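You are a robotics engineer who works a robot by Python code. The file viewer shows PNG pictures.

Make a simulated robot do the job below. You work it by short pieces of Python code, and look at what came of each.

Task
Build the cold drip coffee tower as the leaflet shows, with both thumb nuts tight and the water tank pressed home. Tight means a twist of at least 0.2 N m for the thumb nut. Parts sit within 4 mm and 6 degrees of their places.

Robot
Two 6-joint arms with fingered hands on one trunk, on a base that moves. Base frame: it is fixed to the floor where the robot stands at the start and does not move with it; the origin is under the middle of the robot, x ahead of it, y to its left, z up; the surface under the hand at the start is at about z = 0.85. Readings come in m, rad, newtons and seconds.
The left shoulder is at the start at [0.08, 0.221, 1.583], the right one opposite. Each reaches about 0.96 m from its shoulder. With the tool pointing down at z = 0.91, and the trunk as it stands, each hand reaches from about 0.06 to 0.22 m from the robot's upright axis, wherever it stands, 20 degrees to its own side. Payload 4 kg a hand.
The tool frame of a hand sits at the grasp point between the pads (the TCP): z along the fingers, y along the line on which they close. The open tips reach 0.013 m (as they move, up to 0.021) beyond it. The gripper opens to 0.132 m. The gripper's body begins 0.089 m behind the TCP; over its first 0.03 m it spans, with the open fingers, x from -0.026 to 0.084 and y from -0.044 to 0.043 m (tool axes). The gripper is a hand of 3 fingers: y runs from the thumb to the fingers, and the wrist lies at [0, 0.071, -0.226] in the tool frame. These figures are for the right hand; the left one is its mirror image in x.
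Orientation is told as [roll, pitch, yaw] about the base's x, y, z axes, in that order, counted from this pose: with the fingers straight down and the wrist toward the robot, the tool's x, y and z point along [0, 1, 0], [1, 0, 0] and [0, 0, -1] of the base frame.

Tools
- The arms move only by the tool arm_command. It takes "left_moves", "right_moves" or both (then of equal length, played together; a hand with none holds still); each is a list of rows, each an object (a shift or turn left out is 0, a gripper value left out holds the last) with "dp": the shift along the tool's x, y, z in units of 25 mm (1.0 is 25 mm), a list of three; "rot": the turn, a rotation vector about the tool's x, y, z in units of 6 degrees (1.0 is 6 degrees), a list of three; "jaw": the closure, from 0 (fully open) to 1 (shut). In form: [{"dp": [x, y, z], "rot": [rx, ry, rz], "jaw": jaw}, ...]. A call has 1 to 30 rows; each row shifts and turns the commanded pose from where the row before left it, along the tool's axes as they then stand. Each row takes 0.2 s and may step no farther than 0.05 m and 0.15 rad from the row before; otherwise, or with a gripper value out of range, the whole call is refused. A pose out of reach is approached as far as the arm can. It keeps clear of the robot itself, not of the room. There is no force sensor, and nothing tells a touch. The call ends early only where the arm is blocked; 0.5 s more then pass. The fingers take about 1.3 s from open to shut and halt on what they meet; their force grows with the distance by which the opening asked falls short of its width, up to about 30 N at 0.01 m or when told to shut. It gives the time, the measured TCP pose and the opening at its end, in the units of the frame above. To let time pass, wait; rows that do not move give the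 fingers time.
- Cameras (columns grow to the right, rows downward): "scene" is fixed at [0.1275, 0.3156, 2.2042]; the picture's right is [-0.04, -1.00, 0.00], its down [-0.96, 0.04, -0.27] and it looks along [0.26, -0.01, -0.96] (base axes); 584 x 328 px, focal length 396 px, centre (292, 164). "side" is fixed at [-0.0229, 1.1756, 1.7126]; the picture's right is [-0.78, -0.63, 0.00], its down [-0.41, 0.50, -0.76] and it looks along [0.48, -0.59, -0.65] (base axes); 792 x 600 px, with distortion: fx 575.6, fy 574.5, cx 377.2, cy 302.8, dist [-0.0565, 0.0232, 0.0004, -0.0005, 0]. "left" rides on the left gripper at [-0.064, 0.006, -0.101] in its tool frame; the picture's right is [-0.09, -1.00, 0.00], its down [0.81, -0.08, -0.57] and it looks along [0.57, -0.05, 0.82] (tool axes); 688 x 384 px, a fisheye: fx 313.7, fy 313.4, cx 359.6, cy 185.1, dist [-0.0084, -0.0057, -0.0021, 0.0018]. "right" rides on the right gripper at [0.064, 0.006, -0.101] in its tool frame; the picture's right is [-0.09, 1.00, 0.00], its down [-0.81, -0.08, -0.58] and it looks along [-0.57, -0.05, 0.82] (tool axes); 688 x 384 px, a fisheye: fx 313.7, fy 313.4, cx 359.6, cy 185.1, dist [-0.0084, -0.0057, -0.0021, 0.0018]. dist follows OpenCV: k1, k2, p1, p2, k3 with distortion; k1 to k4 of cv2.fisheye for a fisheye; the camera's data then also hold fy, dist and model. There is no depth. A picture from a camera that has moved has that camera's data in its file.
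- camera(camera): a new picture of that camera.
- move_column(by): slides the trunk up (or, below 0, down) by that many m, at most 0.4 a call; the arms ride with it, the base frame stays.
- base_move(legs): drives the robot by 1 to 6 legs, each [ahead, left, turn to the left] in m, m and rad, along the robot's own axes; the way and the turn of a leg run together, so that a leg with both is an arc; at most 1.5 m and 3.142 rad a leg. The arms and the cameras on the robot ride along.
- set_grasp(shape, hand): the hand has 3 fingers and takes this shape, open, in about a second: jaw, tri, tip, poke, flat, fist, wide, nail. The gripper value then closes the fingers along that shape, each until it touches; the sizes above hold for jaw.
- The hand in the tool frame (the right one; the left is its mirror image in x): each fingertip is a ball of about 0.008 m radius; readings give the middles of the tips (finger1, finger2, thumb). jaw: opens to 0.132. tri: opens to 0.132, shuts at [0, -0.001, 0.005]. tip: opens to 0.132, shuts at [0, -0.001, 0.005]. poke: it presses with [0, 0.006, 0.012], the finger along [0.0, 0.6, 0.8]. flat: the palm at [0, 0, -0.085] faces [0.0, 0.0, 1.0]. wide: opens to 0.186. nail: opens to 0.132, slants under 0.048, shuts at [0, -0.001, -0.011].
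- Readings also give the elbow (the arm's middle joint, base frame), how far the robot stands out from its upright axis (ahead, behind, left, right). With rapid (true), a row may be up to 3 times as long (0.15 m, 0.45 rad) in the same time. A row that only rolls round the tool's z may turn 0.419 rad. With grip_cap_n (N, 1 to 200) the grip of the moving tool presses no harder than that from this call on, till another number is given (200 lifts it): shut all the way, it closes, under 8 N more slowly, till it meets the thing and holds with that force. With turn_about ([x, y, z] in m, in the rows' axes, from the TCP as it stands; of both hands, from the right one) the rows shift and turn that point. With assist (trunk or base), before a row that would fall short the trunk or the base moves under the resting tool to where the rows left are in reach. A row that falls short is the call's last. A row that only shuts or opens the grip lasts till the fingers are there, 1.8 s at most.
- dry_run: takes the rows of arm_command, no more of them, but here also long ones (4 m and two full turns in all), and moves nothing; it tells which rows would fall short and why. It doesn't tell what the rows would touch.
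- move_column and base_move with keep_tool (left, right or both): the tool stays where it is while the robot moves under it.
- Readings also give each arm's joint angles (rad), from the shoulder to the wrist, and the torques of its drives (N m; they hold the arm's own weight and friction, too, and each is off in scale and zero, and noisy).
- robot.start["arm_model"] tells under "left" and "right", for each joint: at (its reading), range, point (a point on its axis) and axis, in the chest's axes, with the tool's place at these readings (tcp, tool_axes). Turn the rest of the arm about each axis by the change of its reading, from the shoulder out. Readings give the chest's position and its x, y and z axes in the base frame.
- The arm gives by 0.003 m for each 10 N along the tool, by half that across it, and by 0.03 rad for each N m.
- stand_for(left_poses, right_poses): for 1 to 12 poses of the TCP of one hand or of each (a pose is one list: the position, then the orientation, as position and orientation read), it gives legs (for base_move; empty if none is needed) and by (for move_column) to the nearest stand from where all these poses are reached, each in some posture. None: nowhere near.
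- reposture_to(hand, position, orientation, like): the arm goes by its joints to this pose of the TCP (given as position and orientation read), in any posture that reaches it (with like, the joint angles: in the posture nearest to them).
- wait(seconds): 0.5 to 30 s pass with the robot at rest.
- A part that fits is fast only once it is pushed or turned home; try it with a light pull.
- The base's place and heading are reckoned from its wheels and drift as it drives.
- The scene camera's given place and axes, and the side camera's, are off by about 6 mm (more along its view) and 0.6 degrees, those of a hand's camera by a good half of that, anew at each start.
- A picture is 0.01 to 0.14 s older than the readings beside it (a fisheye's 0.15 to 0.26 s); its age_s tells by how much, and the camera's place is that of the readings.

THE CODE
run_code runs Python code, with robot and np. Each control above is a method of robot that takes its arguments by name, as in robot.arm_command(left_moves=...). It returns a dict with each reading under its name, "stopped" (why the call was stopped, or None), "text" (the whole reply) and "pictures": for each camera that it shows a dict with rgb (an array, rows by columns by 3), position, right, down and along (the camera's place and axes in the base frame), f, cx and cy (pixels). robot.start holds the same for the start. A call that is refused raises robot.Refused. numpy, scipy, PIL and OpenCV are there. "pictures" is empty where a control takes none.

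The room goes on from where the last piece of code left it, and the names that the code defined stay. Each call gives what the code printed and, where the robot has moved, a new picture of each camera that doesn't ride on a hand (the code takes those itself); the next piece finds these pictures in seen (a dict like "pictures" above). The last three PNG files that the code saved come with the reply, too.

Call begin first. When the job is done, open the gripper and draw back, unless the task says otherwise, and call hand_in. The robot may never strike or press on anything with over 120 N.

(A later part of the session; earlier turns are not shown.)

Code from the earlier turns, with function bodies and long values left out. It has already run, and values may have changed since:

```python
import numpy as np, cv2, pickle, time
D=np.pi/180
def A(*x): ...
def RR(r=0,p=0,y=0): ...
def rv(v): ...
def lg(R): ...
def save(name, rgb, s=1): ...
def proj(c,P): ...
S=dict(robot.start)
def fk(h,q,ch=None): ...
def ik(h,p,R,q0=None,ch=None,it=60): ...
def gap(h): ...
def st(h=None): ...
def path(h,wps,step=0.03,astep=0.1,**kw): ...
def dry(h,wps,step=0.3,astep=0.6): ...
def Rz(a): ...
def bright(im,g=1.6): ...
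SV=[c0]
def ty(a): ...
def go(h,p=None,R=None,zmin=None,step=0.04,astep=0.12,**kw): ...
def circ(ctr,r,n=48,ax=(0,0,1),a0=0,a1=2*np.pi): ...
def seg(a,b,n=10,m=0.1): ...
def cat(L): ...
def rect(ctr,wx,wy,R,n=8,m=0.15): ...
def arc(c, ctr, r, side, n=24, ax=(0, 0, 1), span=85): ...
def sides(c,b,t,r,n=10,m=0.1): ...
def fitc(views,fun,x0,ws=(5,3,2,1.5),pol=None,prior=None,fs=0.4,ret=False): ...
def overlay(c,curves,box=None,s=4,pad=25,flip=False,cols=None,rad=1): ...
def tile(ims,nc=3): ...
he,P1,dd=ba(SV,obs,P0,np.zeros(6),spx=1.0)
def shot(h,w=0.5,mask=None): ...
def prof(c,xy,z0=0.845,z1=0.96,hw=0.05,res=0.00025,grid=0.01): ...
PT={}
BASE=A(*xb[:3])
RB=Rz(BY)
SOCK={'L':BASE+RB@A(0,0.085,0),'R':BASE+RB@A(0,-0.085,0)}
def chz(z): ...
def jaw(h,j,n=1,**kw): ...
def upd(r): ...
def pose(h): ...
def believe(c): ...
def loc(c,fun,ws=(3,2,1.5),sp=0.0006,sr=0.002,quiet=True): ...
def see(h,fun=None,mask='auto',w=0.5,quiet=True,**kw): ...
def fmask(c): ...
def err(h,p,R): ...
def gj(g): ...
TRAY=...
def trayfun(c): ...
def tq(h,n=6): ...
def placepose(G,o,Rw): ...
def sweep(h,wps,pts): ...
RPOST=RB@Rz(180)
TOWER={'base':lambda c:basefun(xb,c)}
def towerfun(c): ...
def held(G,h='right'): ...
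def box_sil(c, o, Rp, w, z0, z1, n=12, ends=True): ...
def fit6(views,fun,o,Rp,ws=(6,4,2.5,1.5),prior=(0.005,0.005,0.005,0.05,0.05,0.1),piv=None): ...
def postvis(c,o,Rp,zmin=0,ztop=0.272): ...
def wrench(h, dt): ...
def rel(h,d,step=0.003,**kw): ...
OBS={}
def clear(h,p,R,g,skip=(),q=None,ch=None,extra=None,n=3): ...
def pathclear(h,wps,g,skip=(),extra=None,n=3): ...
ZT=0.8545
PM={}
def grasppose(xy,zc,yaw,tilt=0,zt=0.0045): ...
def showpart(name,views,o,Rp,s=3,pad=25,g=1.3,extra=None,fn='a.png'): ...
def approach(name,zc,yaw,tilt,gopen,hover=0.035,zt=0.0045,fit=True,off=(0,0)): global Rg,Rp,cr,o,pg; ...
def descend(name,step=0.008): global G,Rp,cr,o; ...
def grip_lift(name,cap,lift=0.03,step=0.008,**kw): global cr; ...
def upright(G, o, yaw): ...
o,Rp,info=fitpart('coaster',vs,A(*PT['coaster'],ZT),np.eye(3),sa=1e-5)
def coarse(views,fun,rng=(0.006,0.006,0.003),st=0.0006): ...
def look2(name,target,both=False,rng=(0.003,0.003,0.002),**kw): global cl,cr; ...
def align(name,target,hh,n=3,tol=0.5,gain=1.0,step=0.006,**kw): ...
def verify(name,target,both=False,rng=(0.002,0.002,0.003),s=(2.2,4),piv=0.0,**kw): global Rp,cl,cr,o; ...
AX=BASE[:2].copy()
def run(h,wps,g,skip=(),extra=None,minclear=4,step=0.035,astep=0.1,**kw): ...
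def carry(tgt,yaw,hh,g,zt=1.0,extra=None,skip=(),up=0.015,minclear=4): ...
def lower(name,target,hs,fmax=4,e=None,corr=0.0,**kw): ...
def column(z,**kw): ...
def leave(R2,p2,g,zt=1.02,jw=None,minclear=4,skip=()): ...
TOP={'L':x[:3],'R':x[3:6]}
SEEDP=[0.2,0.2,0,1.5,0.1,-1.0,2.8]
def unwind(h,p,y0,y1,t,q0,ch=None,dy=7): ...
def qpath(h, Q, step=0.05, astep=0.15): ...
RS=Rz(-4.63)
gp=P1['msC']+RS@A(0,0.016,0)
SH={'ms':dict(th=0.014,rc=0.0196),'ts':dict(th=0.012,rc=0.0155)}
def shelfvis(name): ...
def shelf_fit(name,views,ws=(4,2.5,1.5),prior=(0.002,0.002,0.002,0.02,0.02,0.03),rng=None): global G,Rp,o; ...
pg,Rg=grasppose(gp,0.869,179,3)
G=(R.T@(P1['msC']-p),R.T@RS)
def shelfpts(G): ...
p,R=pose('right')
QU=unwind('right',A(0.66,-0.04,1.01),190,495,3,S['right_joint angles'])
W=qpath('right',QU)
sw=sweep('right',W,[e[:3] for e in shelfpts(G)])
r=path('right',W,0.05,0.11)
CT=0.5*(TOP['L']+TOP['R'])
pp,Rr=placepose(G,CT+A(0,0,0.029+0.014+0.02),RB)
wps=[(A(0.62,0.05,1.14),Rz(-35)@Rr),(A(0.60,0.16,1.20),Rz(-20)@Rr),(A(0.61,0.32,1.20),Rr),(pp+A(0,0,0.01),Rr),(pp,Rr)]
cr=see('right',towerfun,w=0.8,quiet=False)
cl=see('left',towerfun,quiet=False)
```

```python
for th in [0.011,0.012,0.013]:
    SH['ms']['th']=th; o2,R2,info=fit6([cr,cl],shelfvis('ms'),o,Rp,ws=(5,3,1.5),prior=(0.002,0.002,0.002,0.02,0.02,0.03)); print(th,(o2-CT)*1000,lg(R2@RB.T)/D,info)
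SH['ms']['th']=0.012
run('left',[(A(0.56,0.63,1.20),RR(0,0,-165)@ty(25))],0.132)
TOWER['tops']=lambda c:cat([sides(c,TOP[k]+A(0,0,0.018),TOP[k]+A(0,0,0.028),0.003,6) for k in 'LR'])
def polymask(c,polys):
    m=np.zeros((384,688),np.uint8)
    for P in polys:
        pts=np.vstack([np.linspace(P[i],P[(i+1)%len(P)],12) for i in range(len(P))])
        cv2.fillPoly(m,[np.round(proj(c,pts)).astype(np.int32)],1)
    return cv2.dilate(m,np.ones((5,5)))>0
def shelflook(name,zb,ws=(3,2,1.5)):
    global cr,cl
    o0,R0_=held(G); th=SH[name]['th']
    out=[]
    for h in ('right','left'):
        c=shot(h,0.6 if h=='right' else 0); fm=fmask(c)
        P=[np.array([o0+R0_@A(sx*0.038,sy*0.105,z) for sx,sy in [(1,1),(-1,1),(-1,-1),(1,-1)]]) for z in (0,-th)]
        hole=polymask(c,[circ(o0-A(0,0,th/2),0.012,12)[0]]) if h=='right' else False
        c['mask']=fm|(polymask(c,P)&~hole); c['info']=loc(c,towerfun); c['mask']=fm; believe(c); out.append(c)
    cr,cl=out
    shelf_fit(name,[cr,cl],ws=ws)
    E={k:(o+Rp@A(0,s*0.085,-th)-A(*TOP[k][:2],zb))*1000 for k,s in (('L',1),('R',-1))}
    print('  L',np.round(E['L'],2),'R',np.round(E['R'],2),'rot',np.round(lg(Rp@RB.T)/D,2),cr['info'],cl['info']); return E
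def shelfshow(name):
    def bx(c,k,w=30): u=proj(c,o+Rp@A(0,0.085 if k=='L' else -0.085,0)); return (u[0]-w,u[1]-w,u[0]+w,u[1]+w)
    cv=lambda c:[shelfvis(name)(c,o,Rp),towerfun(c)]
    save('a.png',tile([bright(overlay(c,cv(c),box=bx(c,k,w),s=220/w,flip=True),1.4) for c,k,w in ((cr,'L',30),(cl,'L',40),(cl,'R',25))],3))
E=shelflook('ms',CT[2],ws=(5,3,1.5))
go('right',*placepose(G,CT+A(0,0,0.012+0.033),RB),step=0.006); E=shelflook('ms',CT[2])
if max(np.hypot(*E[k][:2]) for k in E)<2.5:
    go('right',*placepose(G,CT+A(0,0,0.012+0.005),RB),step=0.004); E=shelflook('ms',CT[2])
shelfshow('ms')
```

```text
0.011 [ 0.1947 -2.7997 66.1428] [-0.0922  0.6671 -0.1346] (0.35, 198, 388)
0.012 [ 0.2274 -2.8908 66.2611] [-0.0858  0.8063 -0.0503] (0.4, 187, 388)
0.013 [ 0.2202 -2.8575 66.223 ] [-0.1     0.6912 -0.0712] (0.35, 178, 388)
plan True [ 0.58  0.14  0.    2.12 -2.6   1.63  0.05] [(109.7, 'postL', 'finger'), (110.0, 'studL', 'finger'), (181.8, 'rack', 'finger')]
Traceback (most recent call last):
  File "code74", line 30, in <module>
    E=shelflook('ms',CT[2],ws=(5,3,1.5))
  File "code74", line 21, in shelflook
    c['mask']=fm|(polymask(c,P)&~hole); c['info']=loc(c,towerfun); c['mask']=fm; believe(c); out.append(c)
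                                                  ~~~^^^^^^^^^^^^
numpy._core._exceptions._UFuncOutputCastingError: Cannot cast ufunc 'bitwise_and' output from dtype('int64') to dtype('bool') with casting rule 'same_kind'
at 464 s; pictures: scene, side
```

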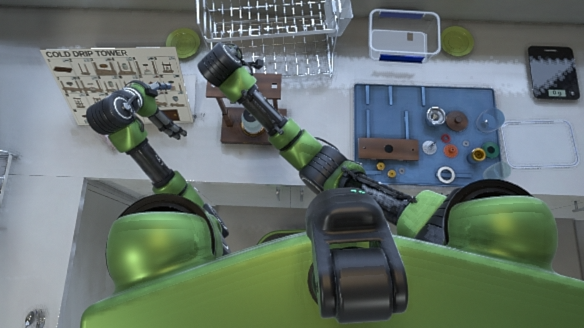

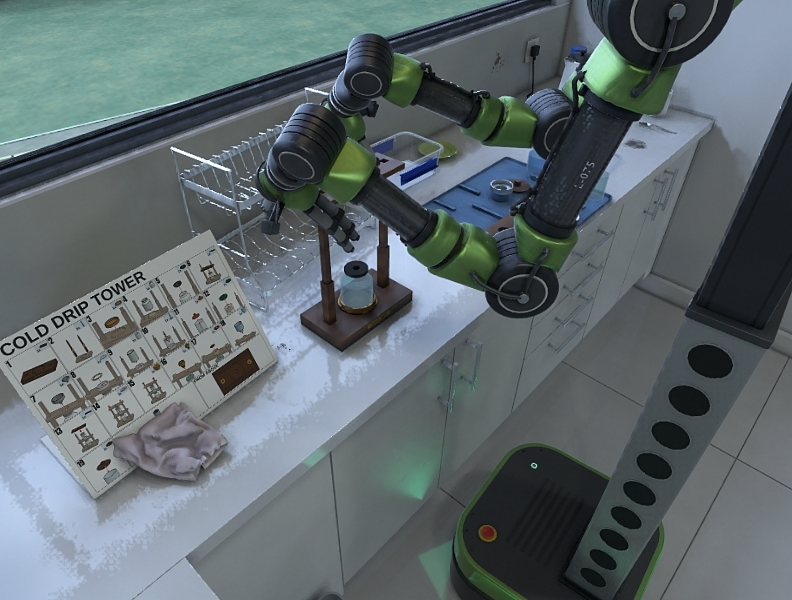

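```python
def shelflook(name,zb,ws=(3,2,1.5)):
    global cr,cl
    o0,R0_=held(G); th=SH[name]['th']
    out=[]
    for h in ('right','left'):
        c=shot(h,0.6 if h=='right' else 0); fm=fmask(c)
        P=[np.array([o0+R0_@A(sx*0.038,sy*0.105,z) for sx,sy in [(1,1),(-1,1),(-1,-1),(1,-1)]]) for z in (0,-th)]
        m=polymask(c,P)
        if h=='right': m&=~polymask(c,[circ(o0-A(0,0,th/2),0.012 if name=='ms' else 0.008,12)[0]])
        c['mask']=fm|m; c['info']=loc(c,towerfun); c['mask']=fm; believe(c); out.append(c)
    cr,cl=out
    shelf_fit(name,[cr,cl],ws=ws)
    E={k:(o+Rp@A(0,s*0.085,-th)-A(*TOP[k][:2],zb))*1000 for k,s in (('L',1),('R',-1))}
    print('  L',np.round(E['L'],2),'R',np.round(E['R'],2),'rot',np.round(lg(Rp@RB.T)/D,2),cr['info'],cl['info']); return E
E=shelflook('ms',CT[2],ws=(5,3,1.5))
res=[]
for th in [0.009,0.010,0.011,0.012]:
    SH['ms']['th']=th; o2,R2,info=fit6([cr,cl],shelfvis('ms'),o,Rp,ws=(2,1.5),prior=(0.002,0.002,0.002,0.02,0.02,0.03)); print(th,(o2-CT)*1000,lg(R2@RB.T)/D,info); res.append((info[1],th))
SH['ms']['th']=max(res)[1]; th=SH['ms']['th']
go('right',*placepose(G,CT+A(0,0,th+0.034),RB),step=0.006); E=shelflook('ms',CT[2])
if max(np.hypot(*E[k][:2]) for k in E)<2.5:
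    go('right',*placepose(G,CT+A(0,0,th+0.005),RB),step=0.004); E=shelflook('ms',CT[2])
shelfshow('ms')
```

```text
in-hand change [-0.01 -1.37  2.82] [-0.86 -0.27 -0.27] (0.47, 179, 388)
  L [-0.09 -3.15 54.45] R [-0.23 -3.26 54.84] rot [-0.07  0.78 -0.1 ] (0.17, 49, 382) (0.33, 270, 460)
0.009 [ 0.0062 -3.0638 66.6311] [-0.1152  0.7399 -0.1687] (0.43, 179, 388)
0.01 [-0.0122 -2.9681 66.5661] [-0.1389  0.6042 -0.1854] (0.44, 179, 388)
0.011 [ 0.025  -3.0567 66.6615] [-0.1361  0.9118 -0.1743] (0.39, 198, 388)
0.012 [ 0.0271 -3.2171 66.6509] [-0.0805  0.7604 -0.1506] (0.48, 180, 388)
in-hand change [ 0.05  0.81 -0.84] [0.1  0.32 0.03] (0.34, 209, 388)
  L [-0.44  0.92 33.95] R [-0.72  0.82 34.33] rot [-0.11  0.24 -0.15] (0.12, 37, 382) (0.31, 261, 460)
in-hand change [-0.2  -0.45 -0.06] [0.2  0.03 0.03] (0.35, 189, 388)
  L [-0.04  0.14  4.7 ] R [ 1.36 -0.08  4.72] rot [-0.01 -0.04  0.42] (0.15, 41, 382) (0.34, 253, 460)
at 470 s; pictures: scene, side, a.png
```

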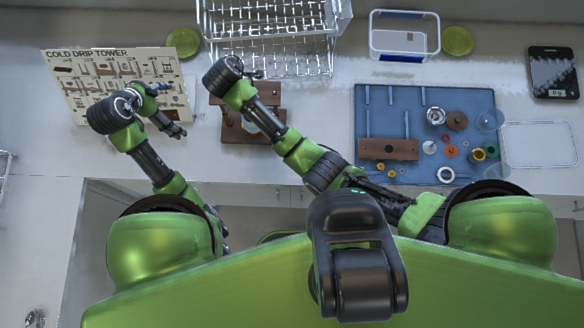

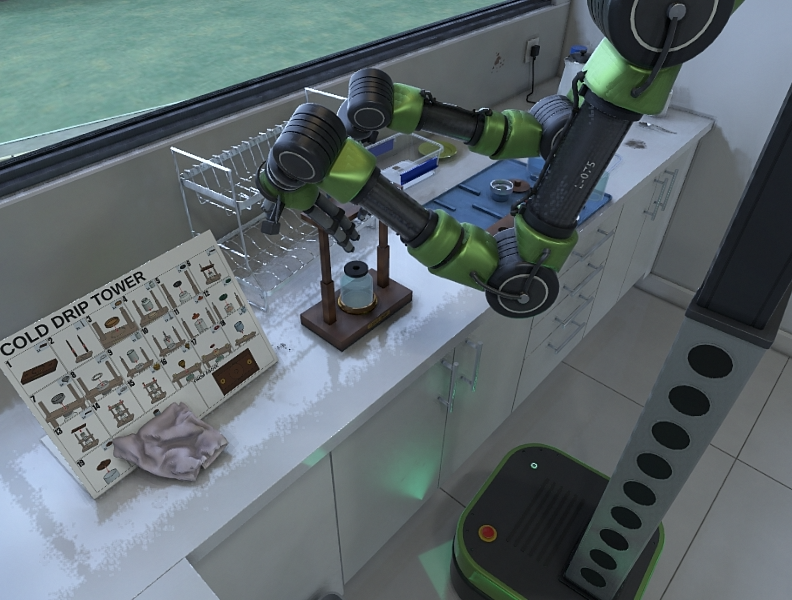

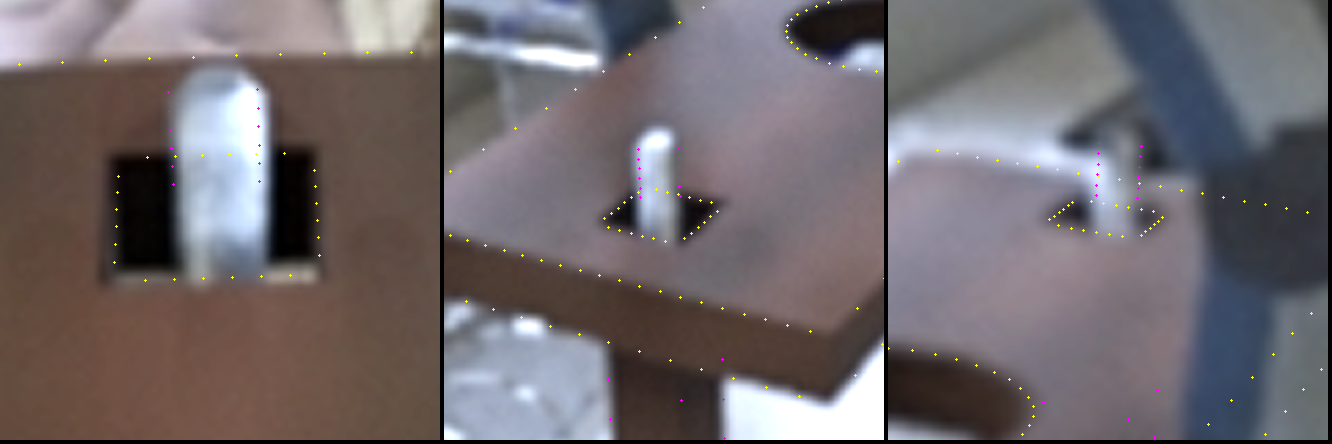

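```python
th=SH['ms']['th']
for i in range(3):
    pp,Rr=placepose(G,CT+A(0.0002,0,th+0.003),RB); p,R=pose('right')
    go('right',p+(pp-p)*A(0.8,0.8,1),rv(0.8*lg(Rr@R.T))@R,step=0.004); E=shelflook('ms',CT[2])
    if max(np.hypot(*E[k][:2]) for k in E)<0.7: break
T0=tq('right',4)
for d in (0.006,0.004):
    rel('right',A(0,0,-d),0.0015); E=shelflook('ms',CT[2]); w=wrench('right',tq('right',3)-T0); print('  force',np.round(w,2))
    if w[2]<-3: break
shelfshow('ms')
```

```text
in-hand change [ 0.28 -0.11  1.05] [ 0.03  0.59 -0.2 ] (0.38, 173, 388)
  L [-0.22 -0.1   3.39] R [-1.04 -0.16  3.41] rot [ 0.02  0.4  -0.33] (0.13, 42, 382) (0.32, 245, 460)
in-hand change [ 0.17  0.18 -0.68] [-0.2  -0.28  0.22] (0.36, 178, 388)
  L [-0.02 -0.03  2.76] R [-0.15 -0.14  3.15] rot [-0.12  0.13 -0.1 ] (0.17, 44, 382) (0.34, 245, 460)
in-hand change [ 0.37 -0.12 -0.61] [ 0.25 -0.22  0.37] (0.29, 182, 388)
  L [ 0.82  0.08 -3.03] R [ 1.64 -0.1  -3.27] rot [0.08 0.02 0.22] (0.21, 45, 382) (0.31, 239, 460)
  force [ 0.03 -0.44  0.67  0.03  0.05  0.08]
in-hand change [-0.05  0.01  0.3 ] [-0.17  0.    0.28] (0.34, 179, 388)
  L [-0.08 -0.25 -7.84] R [ 1.7  -0.5  -7.67] rot [-0.06  0.02  0.55] (0.28, 49, 382) (0.34, 234, 460)
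  force [-0.62 -1.44  0.65  0.24 -0.14  0.09]
at 480 s; pictures: scene, side, a.png
```

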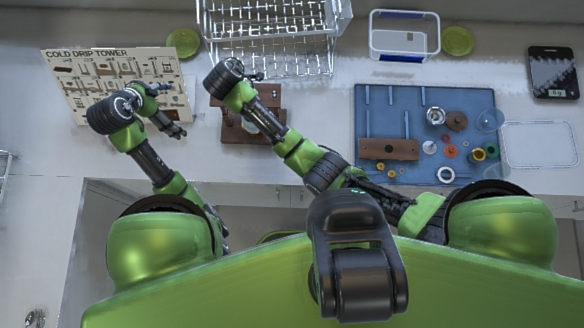

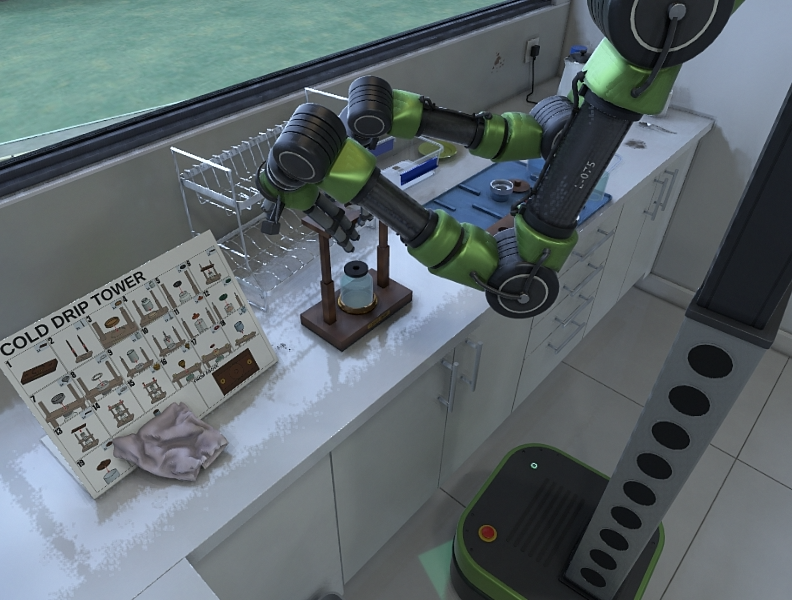

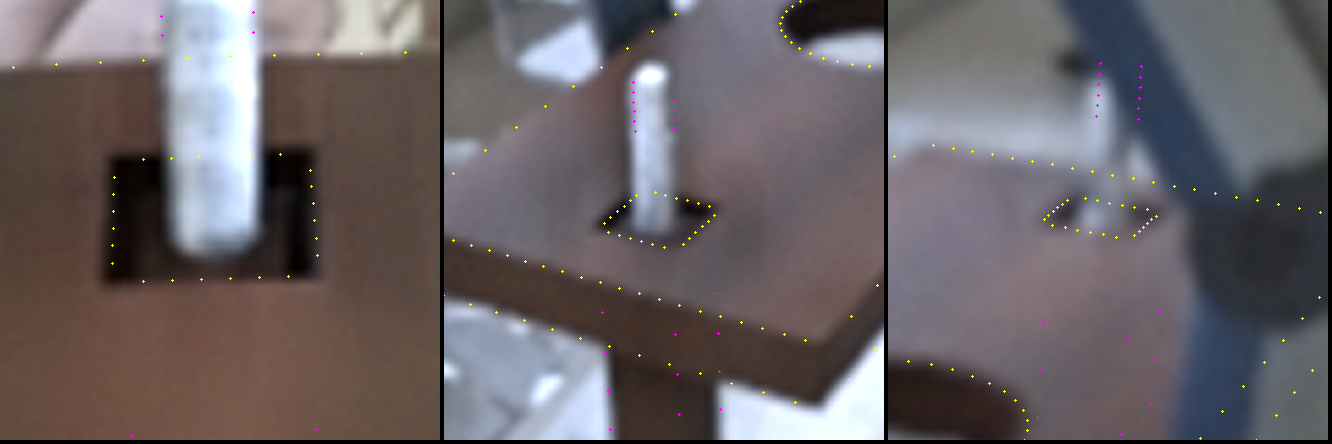

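```python
ZS=0.8803-0.022+0.133
print(pathclear('right',[(pose('right')[0]-A(0,0,0.13),None)],0.075,n=4))
while True:
    zb=held(G)[0][2]-th; rem=zb-ZS
    d=min(0.027,rem+0.001) if rem<0.005 or rem>0.03 else rem-0.004
    e=held(G)[0][:2]-CT[:2]; p,R=pose('right'); er=lg(RB@held(G)[1].T)
    go('right',p+A(-0.4*e[0],-0.4*e[1],-d),rv(0.4*er)@R,step=0.005)
    E=shelflook('ms',ZS); w=wrench('right',tq('right',2)-T0); print('  force',np.round(w,1))
    if rem<0.005 or np.abs(w[:2]).max()>6 or w[2]<-6 or np.abs(lg(Rp@RB.T)).max()>0.03: break
st('right')
save('a.png',tile([overlay(c,[shelfvis('ms')(c,o,Rp)],box=(140,0,580,384),s=1.6,flip=True) for c in (cr,cl)],2))
```

```text
[(12.0, 'postR', 'cam'), (14.8, 'neckT', 'finger'), (18.5, 'studR', 'cam'), (19.5, 'postL', 'neck')]
in-hand change [ 0.05 -0.78 -0.04] [ 0.26  0.01 -0.14] (0.27, 168, 388)
  L [  0.28   0.02 103.05] R [  1.58  -0.19 102.81] rot [0.08 0.04 0.38] (0.13, 39, 382) (0.3, 220, 460)
  force [ 0.6  0.7 -0.2 -0.3  0.1 -0.1]
in-hand change [-0.89  0.4  -0.48] [ 0.7   0.14 -0.26] (0.28, 178, 388)
  L [-0.27  0.42 76.74] R [ 0.23  0.28 74.28] rot [0.85 0.23 0.11] (0.27, 16, 382) (0.32, 175, 460)
  force [-1.9 -1.5  1.9  0.3 -0.3  0.1]
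in-hand change [0.45 0.41 0.19] [-0.23 -0.22 -0.53] (0.33, 178, 388)
  L [ 1.35 -0.78 49.65] R [ 0.48 -0.82 47.87] rot [ 0.56 -0.5  -0.35] (0.22, 23, 382) (0.3, 157, 460)
  force [-1.4 -1.4  0.4  0.2 -0.3  0.1]
in-hand change [ 0.59  0.36 -0.46] [ 0.16 -0.01  0.48] (0.36, 171, 388)
  L [ 0.06 -0.22 22.05] R [ 0.79 -0.39 21.79] rot [ 0.07 -0.33  0.19] (0.58, 8, 382) (0.26, 123, 460)
  force [ 1.2  0.6 -0.5 -0.2  0.2 -0.1]
in-hand change [-0.3  -0.02  0.59] [-0.31  0.04 -0.33] (0.38, 160, 388)
  L [ 1.4  -1.03  2.93] R [ 0.85 -1.11  3.48] rot [-0.2  -0.24 -0.24] (0.18, 14, 382) (0.24, 108, 460)
  force [-0.5  0.1  0.2 -0.2 -0.2 -0.1]
in-hand change [-0.14  0.3  -0.89] [0.15 0.14 0.16] (0.39, 155, 388)
  L [ 0.43  0.16 -0.11] R [0.29 0.05 0.02] rot [-0.05 -0.13 -0.11] (0.3, 11, 382) (0.31, 104, 460)
  force [-1.5 -1.2 -0.3  0.1 -0.4  0. ]
right p [0.6319 0.4562 0.9987] rpy [  3.6   0.  178.9] gap 0.0687 q [-0.805, 0.609, 0.0, 0.864, -0.611, -1.075, -2.152] t 498.0 stopped None
at 498 s; pictures: scene, side, a.png
```

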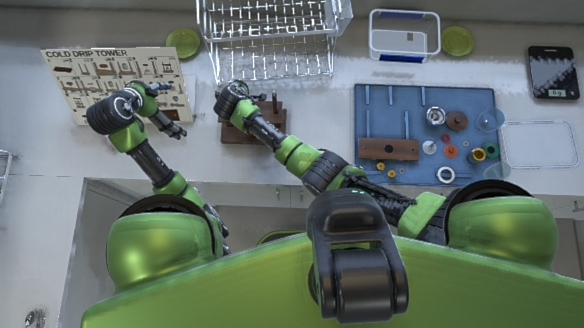

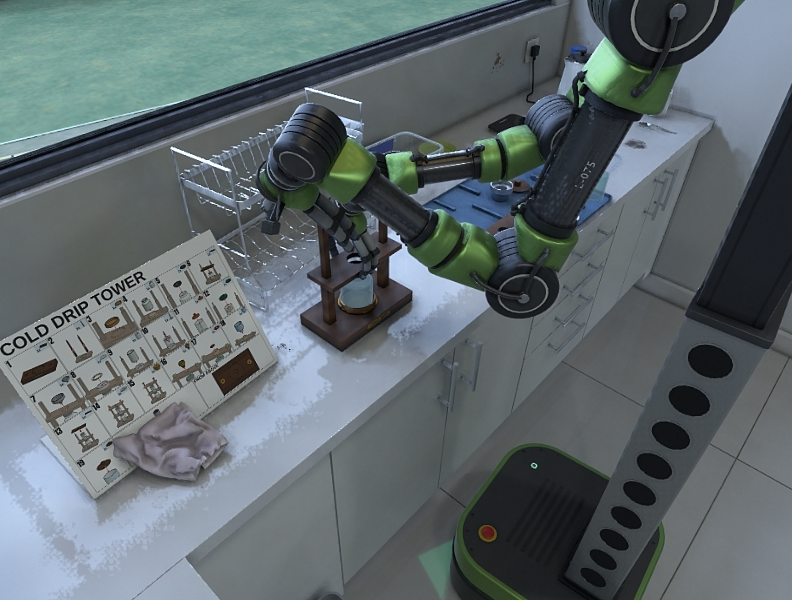

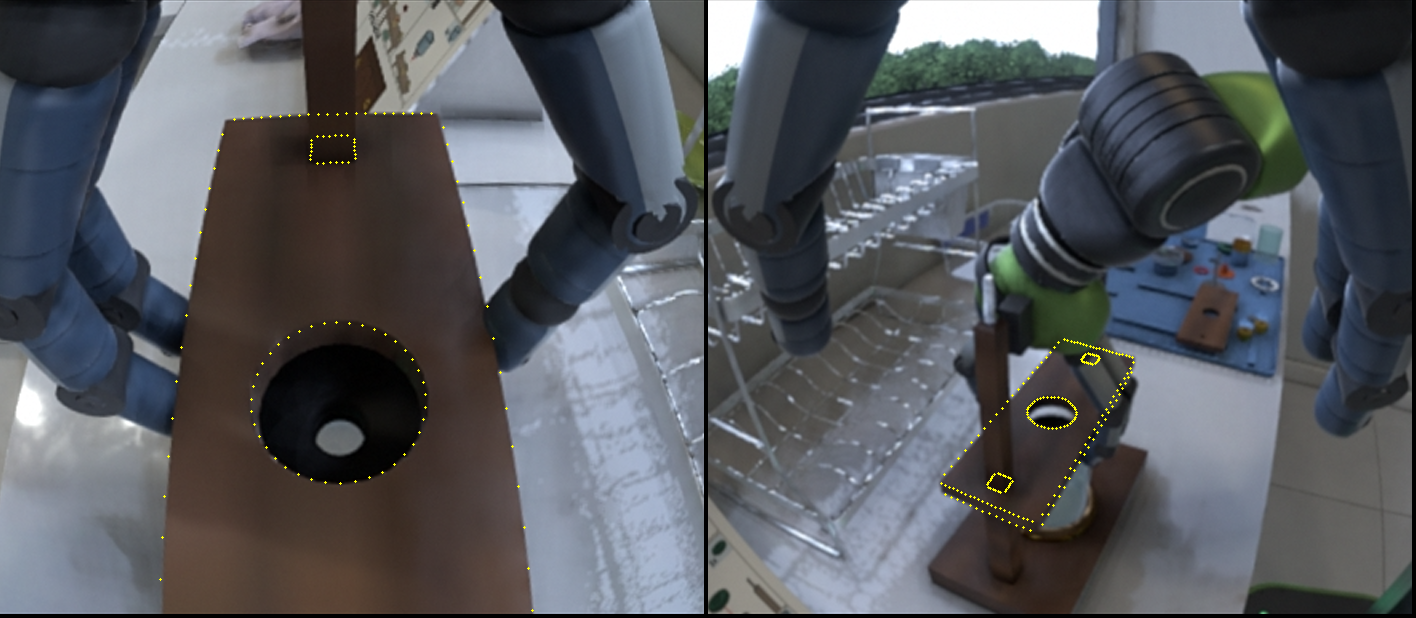

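```python
rel('right',A(0,0,-0.003),0.0015); E=shelflook('ms',ZS); print(np.round(wrench('right',tq('right',3)-T0),1))
rel('right',A(0,0,0.002)); jaw('right',gj(0.09)); rel('right',A(0,0,0.04),0.008)
p,R=pose('right'); run('right',[(p+A(0,-0.008,0.03),Rz(-12)@R),(p+A(-0.01,-0.015,0.04),Rz(-45)@R@ty(-3))],0.09)
cr=see('right',towerfun); cl=see('left',towerfun,w=0)
MS=A(*CT[:2],ZS+th)
o,Rp,info=fit6([cr,cl],shelfvis('ms'),MS,RB,ws=(3,2,1.5)); print((o-MS)*1000,lg(Rp@RB.T)/D,info); MS=o.copy()
save('a.png',tile([overlay(c,[shelfvis('ms')(c,o,Rp),towerfun(c)],box=(140,0,580,384),s=1.6,flip=True) for c in (cr,cl)],2))
```

```text
in-hand change [ 0.16 -0.29  1.4 ] [-0.42  0.57  0.55] (0.5, 124, 388)
  L [-0.29  1.17 -0.7 ] R [1.38 0.94 0.8 ] rot [-0.48  0.42  0.51] (0.11, 9, 382) (0.36, 90, 460)
[-1.  -0.8 -6.3  0.4 -0.4  0.1]
plan True [-0.81  0.68  0.    0.97 -0.7  -1.66 -1.59] [(13.9, 'studR', 'cam'), (20.7, 'postR', 'cam'), (30.7, 'studL', 'body')]
[ 0.5966 -0.0016 -0.3883] [0.0607 0.73   0.2783] (0.3, 193, 388)
at 507 s; pictures: scene, side, a.png
```

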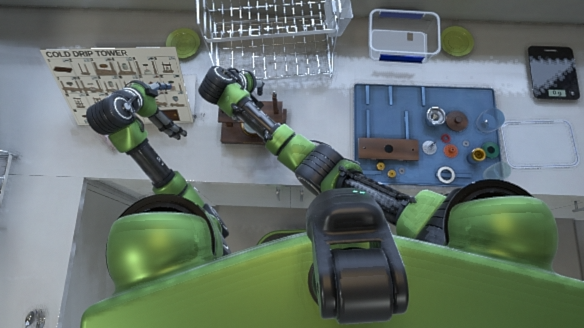

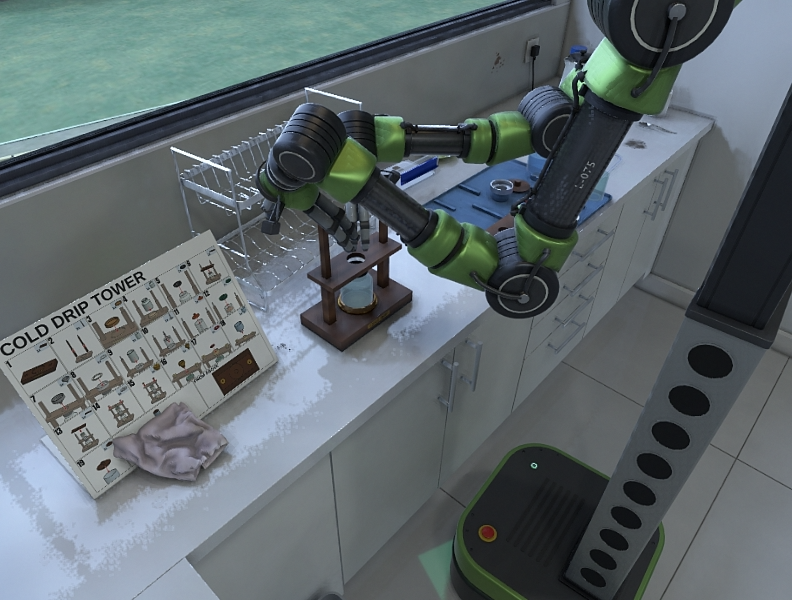

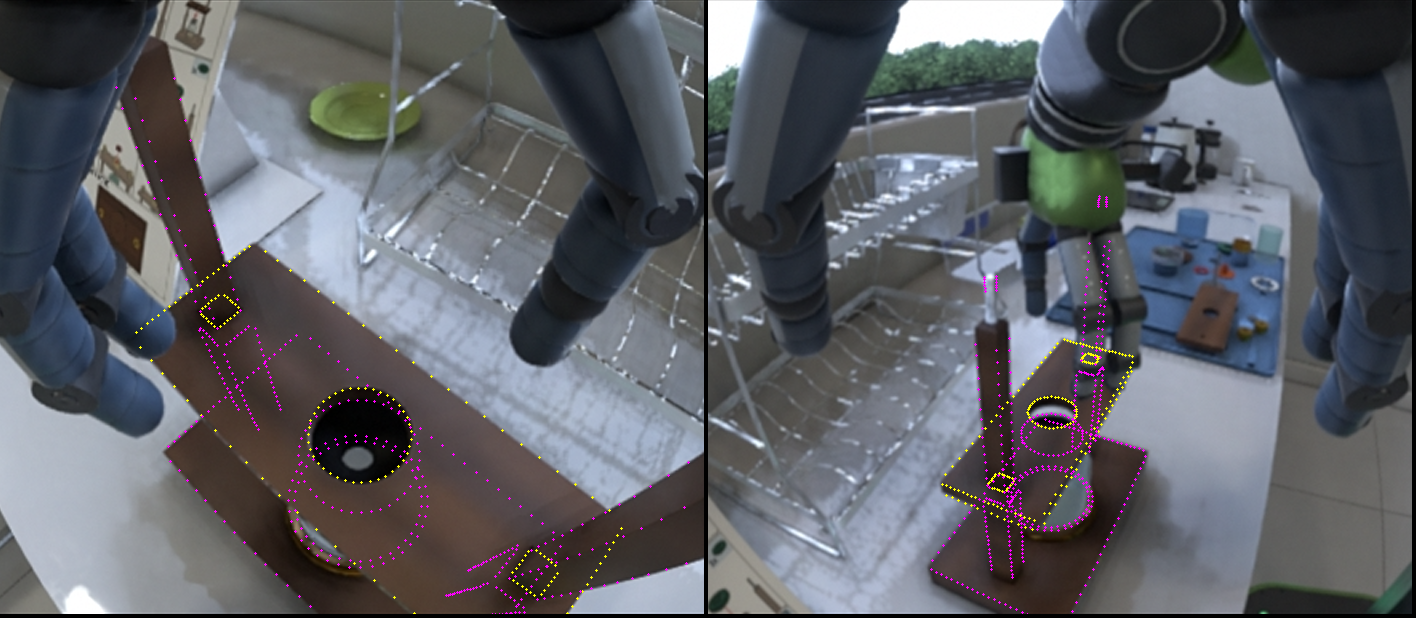

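```python
MS=A(*CT[:2],1.002)+A(0.0003,0,0)
OCC=[(MS-A(0,0,0.0055),A(0.0375,0.1045,0.005),RB)]
def occluded(c,P):
    o_=c['position']; d=P-o_; occ=np.zeros(len(P),bool)
    for ctr,hw,R in OCC:
        a=(o_-ctr)@R; b=d@R; b=np.where(np.abs(b)<1e-9,1e-9,b)
        t1=(-hw-a)/b; t2=(hw-a)/b; tn=np.minimum(t1,t2).max(1); tf=np.maximum(t1,t2).min(1)
        occ|=(tn<tf)&(tn>0)&(tn<0.985)
    return occ
def towerfun(c):
    P,T=cat([f(c) for f in TOWER.values()]); k=~occluded(c,P); return P[k],T[k]
def shelfedges(c,o,th,name):
    L=[rect(o,0.0762,0.21,RB,n=22,m=0.04)]; cl_=RB.T@(c['position']-o)
    for s in (1,-1):
        if s*cl_[0]>0.07: L.append(seg(o+RB@A(s*0.0381,-0.105,-th),o+RB@A(s*0.0381,0.105,-th),22,0.04))
        if s*cl_[1]>0.14: L.append(seg(o+RB@A(-0.0381,s*0.105,-th),o+RB@A(0.0381,s*0.105,-th),14,0.06))
    return cat(L)
TOWER['ms']=lambda c:shelfedges(c,MS,0.011,'ms')
TOWER['mshole']=lambda c:circ(MS,0.0196,36)
TOWER.pop('black'); TOWER.pop('coaster')
for k in 'LR':
    TOWER['post'+k]=(lambda k:(lambda c:cat([box_sil(c,SOCK[k],RB,0.0194,0.005,0.11,n=8),box_sil(c,TOP[k],RB,0.0134,-0.122,0,n=16),rect(TOP[k],0.0134,0.0134,RB,n=3)])))(k)
OBS['msT']=(MS-A(0,0,0.0055),A(0.038,0.105,0.0055),RB)
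run('left',[(A(0.53,0.65,1.12),RR(0,0,-155)@ty(25))],0.132)
pg,Rg=grasppose(PT['funnel'],0.892,112,0)
leave(Rg,pg+A(0,0,0.11),0.09,jw=gj(0.08),zt=1.05)
column(1.53)
PM['funnel']=[('far',0.0328,0.0445),('full',0.0161,0.032),('near',0.0327,0.028),('near',0.0305,0.0445)]
TRAY.pop('funnel')
approach('funnel',0.892,112,0,0.079,fit=False); c1=cr
descend('funnel')
```

```text
plan True [ 0.66 -0.04  0.    2.07 -2.66  1.39  0.01] [(120.8, 'studL', 'finger'), (122.6, 'postL', 'finger'), (166.8, 'msT', 'finger')]
plan True [ 0.41  0.29  0.    1.39 -0.51 -1.19 -2.29] [(29.6, 'postR', 'finger'), (36.4, 'studR', 'finger'), (40.0, 'postL', 'finger')]
chest [0.0785, 0.2697, 1.5293]
loc right [ 0.1 -0.2 -0.1  0.4  0.2  1.4] (0.16, 119, 1140)
clear [(22.4, 'lid', 'finger'), (34.2, 'knob', 'finger'), (49.9, 'ts', 'finger')] gap 0.08
loc right [ 0.1  0.2 -0.4  0.1 -0.1  1.6] (0.16, 101, 1140)
err (array([-0.2585,  0.025 ,  0.7537]), array([0.2669, 0.1259, 0.0004]))
at 519 s; pictures: scene, side, a.png
```

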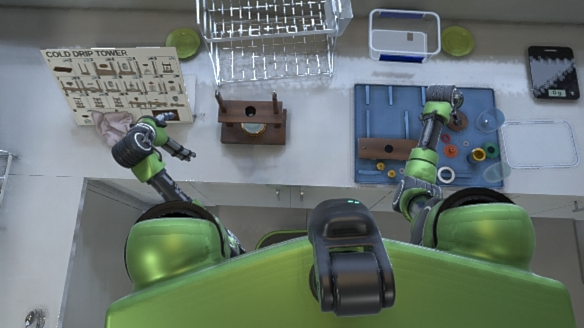

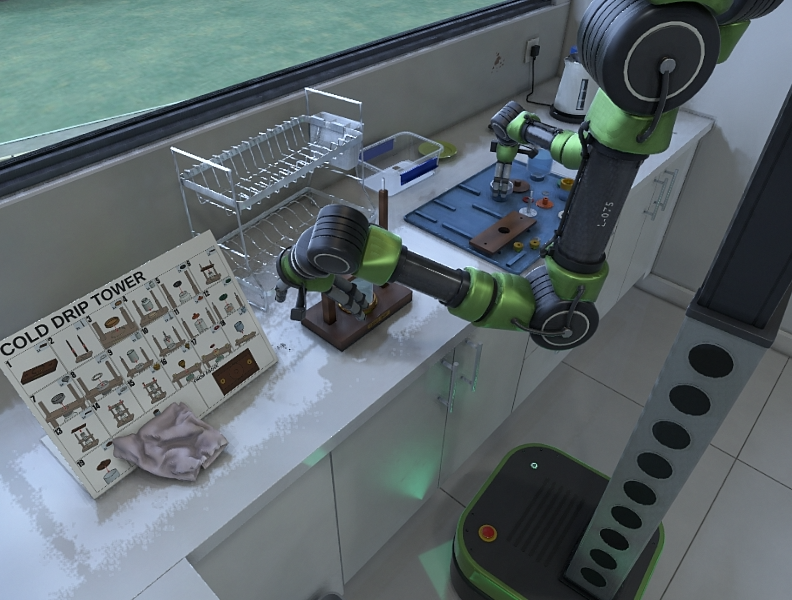

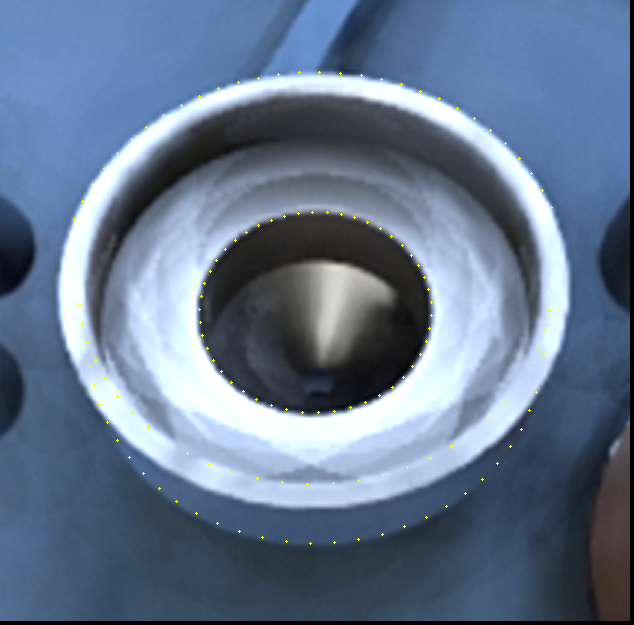

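```python
x,info=fitc([cr,c1,SV[4],SV[7]],lambda x,c:cat([circ(A(x[0],x[1],x[2]),x[3],48),arc(c,A(x[0],x[1],x[2]),x[4],-1,24),circ(A(x[0],x[1],x[5]),x[6],36),arc(c,A(x[0],x[1],x[5]),x[4],-1,24,span=60),arc(c,A(x[0],x[1],x[7]),x[3],1,24,span=50)]),[*PT['funnel'],0.899,0.0328,0.0298,0.8866,0.0161,0.8825],ws=(2.5,1.5)); print(x,info)
PM['funnel']=[('full',x[3],x[2]-ZT),('far',x[4],x[2]-ZT),('full',x[6],x[5]-ZT),('near',x[3],x[7]-ZT)]; FUN=x
grip_lift('funnel',16,lift=0.045,step=0.006,piv=0.037)
```

```text
[ 0.6279 -0.2073  0.8983  0.0331  0.0294  0.8864  0.0162  0.8828] (0.2, 510, 624)
gap 0.057 [[0.0122, 0.0367, 0.0055], [-0.012, 0.037, 0.0048], [-0.0002, -0.0369, 0.0038]]
gap 0.057
funnel in-hand change [-0.53  0.36 -0.43] tilt [-0.49  1.18] (0.3, 123, 156)
at 524 s; pictures: scene, side, a.png
```

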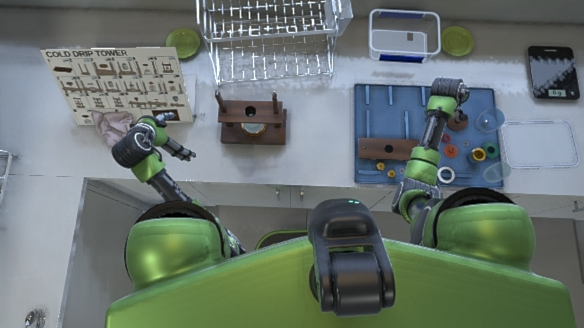

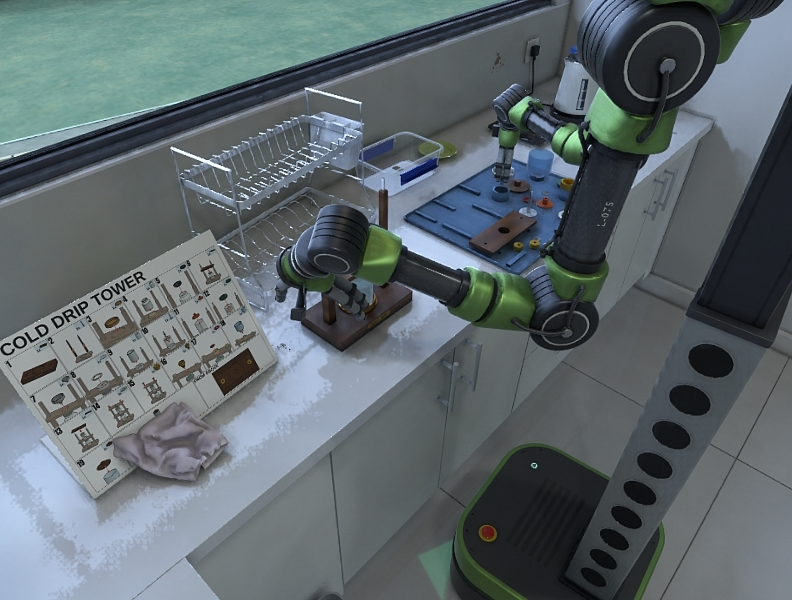

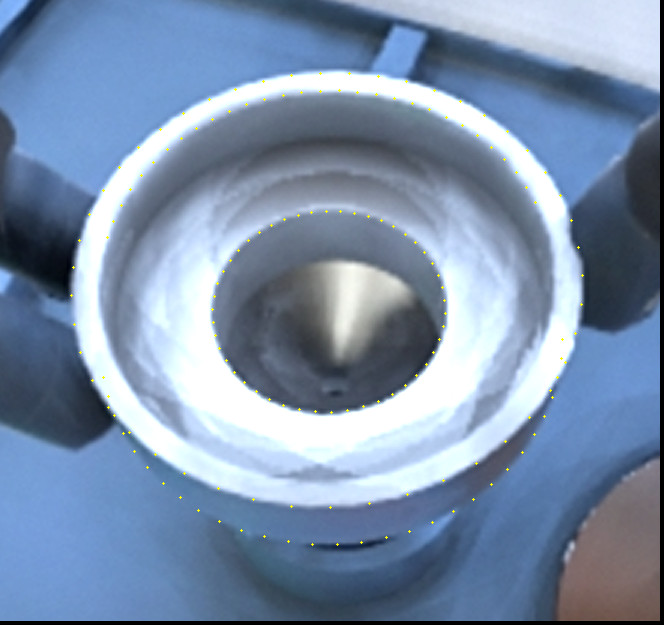

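```python
OBS['holderF']=(*PT['funnel'],0.026,0.85,0.883)
TG=A(*MS[:2],1.002-0.0283)
carry(TG,128,0.042,0.06,zt=1.03,up=0.012)
KW=dict(piv=0.037)
e=look2('funnel',TG,**KW)
showpart('funnel',[cr,cl],o,Rp,s=[2.2,4],extra=lambda c:[towerfun(c)],pad=45)
save('b.png',prof(cl,o,0.99,1.07,hw=0.05,res=0.00015,grid=0.005))
```

```text
plan True [-0.79  0.73  0.    0.98 -0.69 -1.76 -1.56] [(25.8, 'postR', 'finger'), (26.1, 'postL', 'finger'), (27.5, 'studR', 'cam')]
funnel in-hand change [ 0.24  0.05 -0.01] tilt [ 1.1  -0.35] (0.21, 114, 156)
  offset [-1.46  0.19 42.14] loc (0.2, 92, 304) (0.24, 285, 436) gap 0.0567
at 533 s; pictures: scene, side, a.png, b.png
```

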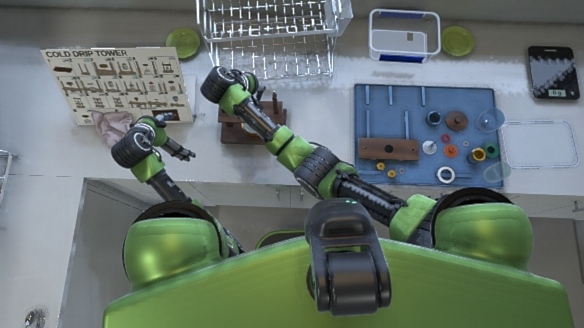

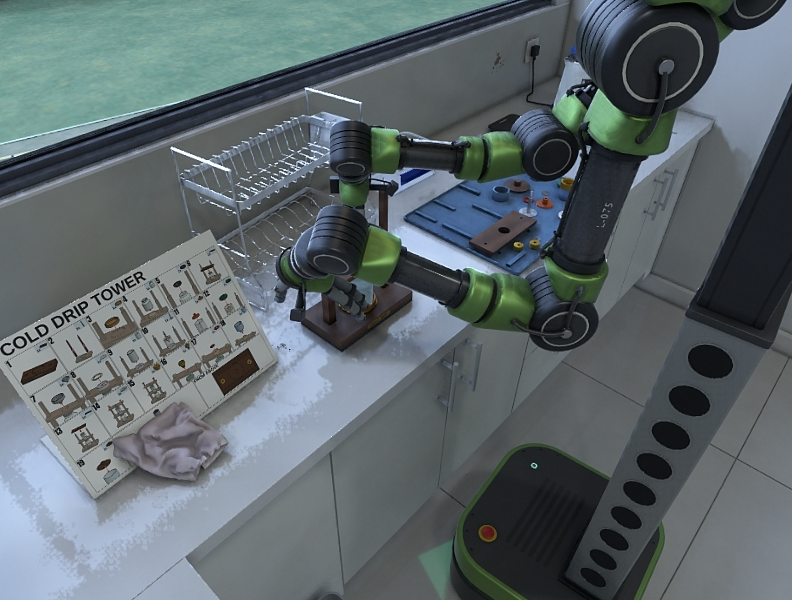

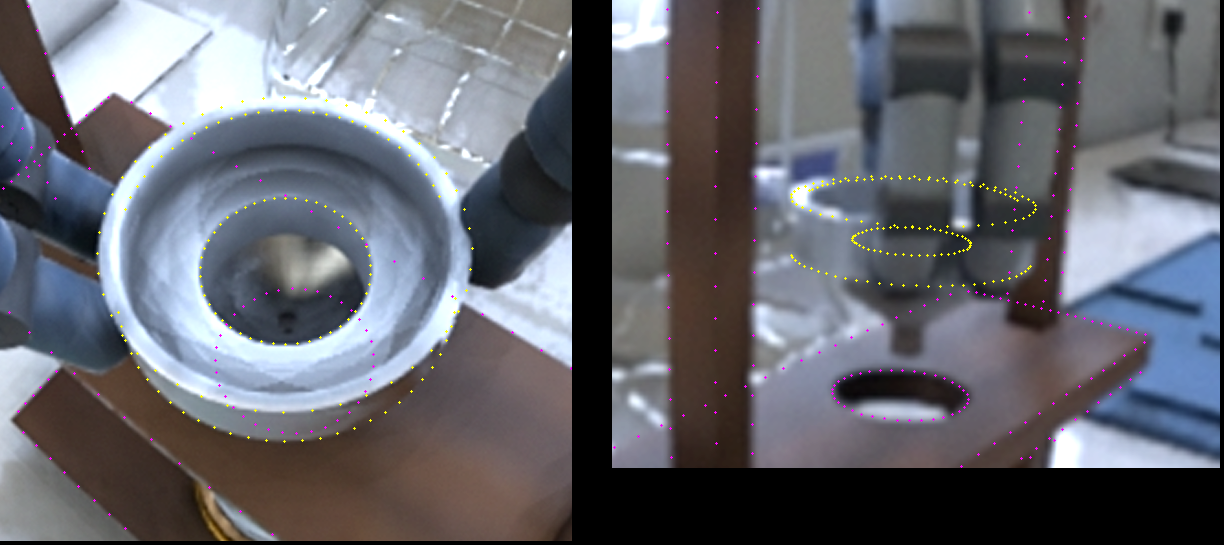

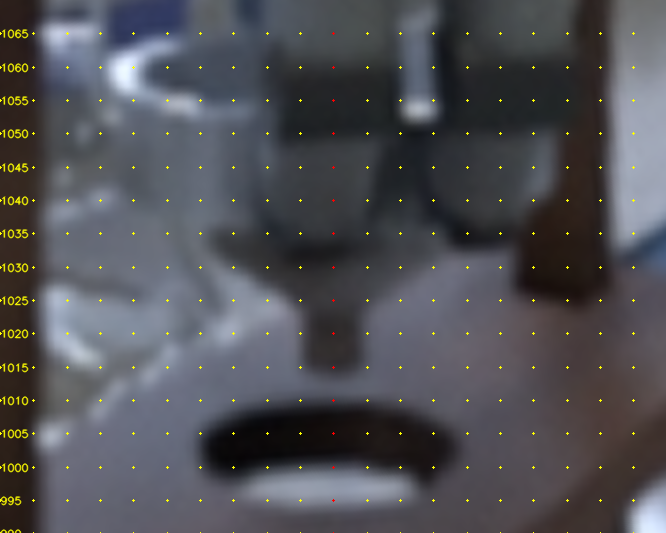

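```python
go('right',*upright(G,TG+A(0,0,0.025),128),step=0.006); e=look2('funnel',TG,**KW)
e=align('funnel',TG,0.013,**KW)
e=lower('funnel',TG,[0.005,-0.0015],corr=0.5,fmax=3,**KW)
if e[2]<2.5:
    jaw('right',gj(0.079)); rel('right',A(0,0,0.03),0.008)
    verify('funnel',TG,both=True,s=(2.2,4),piv=0.037)
```

```text
funnel in-hand change [-0.03  0.03 -0.05] tilt [ 0.1  -0.24] (0.21, 114, 156)
  offset [ 0.18 -0.08 24.74] loc (0.22, 87, 306) (0.3, 270, 436) gap 0.0567
funnel in-hand change [-0.15  0.07  0.08] tilt [ 0.01 -0.42] (0.21, 125, 156)
  offset [ 0.13 -0.15 12.77] loc (0.23, 85, 306) (0.31, 256, 436) gap 0.0567
funnel in-hand change [-0.1   0.04  0.08] tilt [ 0.   -0.51] (0.22, 118, 156)
  offset [-0.29 -0.14  5.75] loc (0.27, 87, 306) (0.27, 270, 436) gap 0.0567
  force [-0.5  2.1  0.4]
funnel in-hand change [ 0.22  0.04 -0.13] tilt [ 0.36 -0.41] (0.22, 116, 156)
  offset [0.88 1.63 1.41] loc (0.36, 47, 306) (0.25, 259, 436) gap 0.0571
  force [-0.9 -1.8 -7.7]
funnel rests at [1.8  1.15 0.31] z 0.974 tilt [-0.53 -0.42] (0.3, 192, 312)
at 548 s; pictures: scene, side, a.png
```

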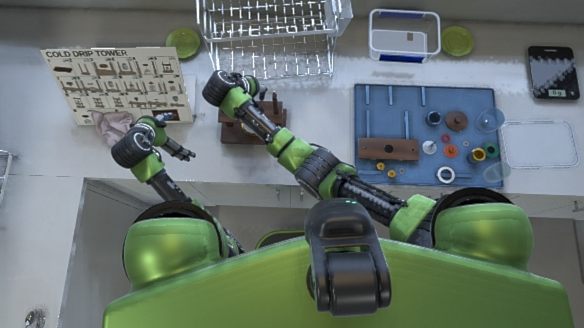

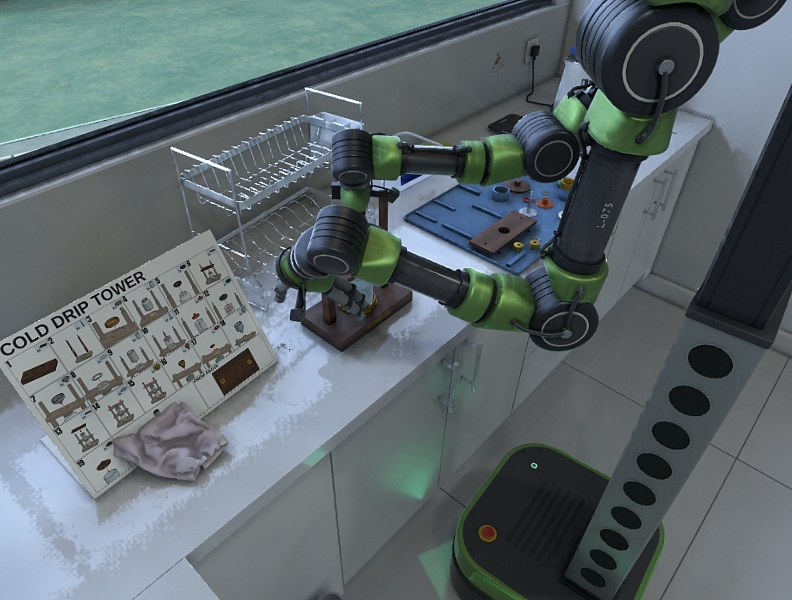

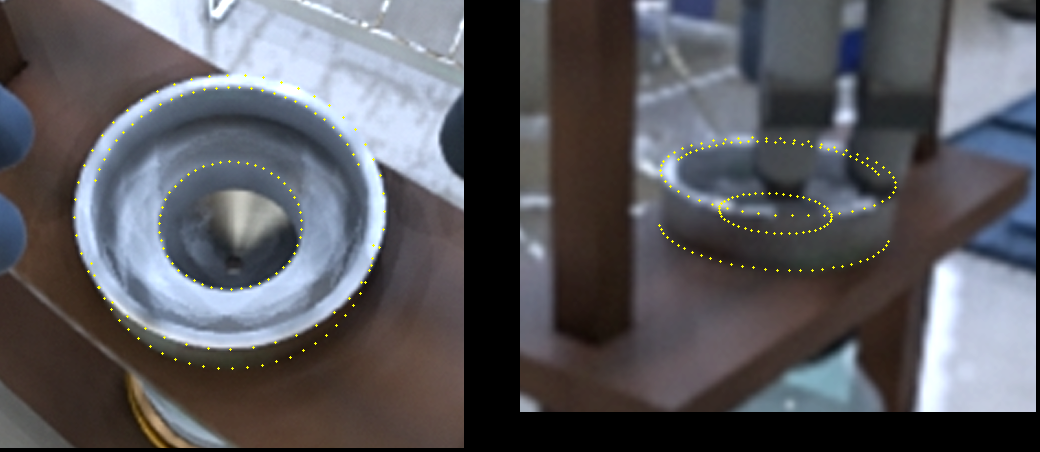

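```python
def refit_tower(views):
    for nm,fun,o0 in [('base',lambda c,o,Rp:(lambda PT_:(PT_[0][~occluded(c,PT_[0])],PT_[1][~occluded(c,PT_[0])]))(rect(o,0.1292,0.2295,Rp,n=24,m=0.04)),BASE),
                      ('posts',lambda c,o,Rp:cat([cat([box_sil(c,TOP[k],RB,0.0134,-0.122,0,n=16),rect(TOP[k],0.0134,0.0134,RB,n=3)]) for k in 'LR']),CT),
                      ('shelf',lambda c,o,Rp:shelfedges(c,o,0.011,'ms'),MS)]:
        o2,R2,info=fit6(views,fun,o0,RB,ws=(4,2.5,1.5),prior=(0.003,0.003,0.001,0.003,0.003,0.03)); print(nm,np.round((o2-o0)*1000,2),np.round(lg(R2@RB.T)/D,2),info)
print(cr['d']*1000,cl['d']*1000)
refit_tower([cr,cl])
save('a.png',tile([overlay(c,[towerfun(c)],box=(140,0,580,384),s=1.7,flip=True) for c in (cr,cl)],2))
```

```text
[ 0.3832 -1.7026  0.6066  1.3043 -0.5364 -0.9323] [ 0.8809  0.3592 -0.3273 -1.1842 -1.7688 -0.4665]
base [-0.17 -0.16 -0.37] [ 0.05 -0.08 -0.1 ] (0.1, 79, 134)
posts [-0.06 -0.05  0.64] [ 0.1  -0.04  0.02] (0.19, 128, 240)
shelf [-0.39  0.28  0.46] [-0.22 -0.03 -0.12] (0.22, 108, 212)
at 548 s; pictures: a.png
```

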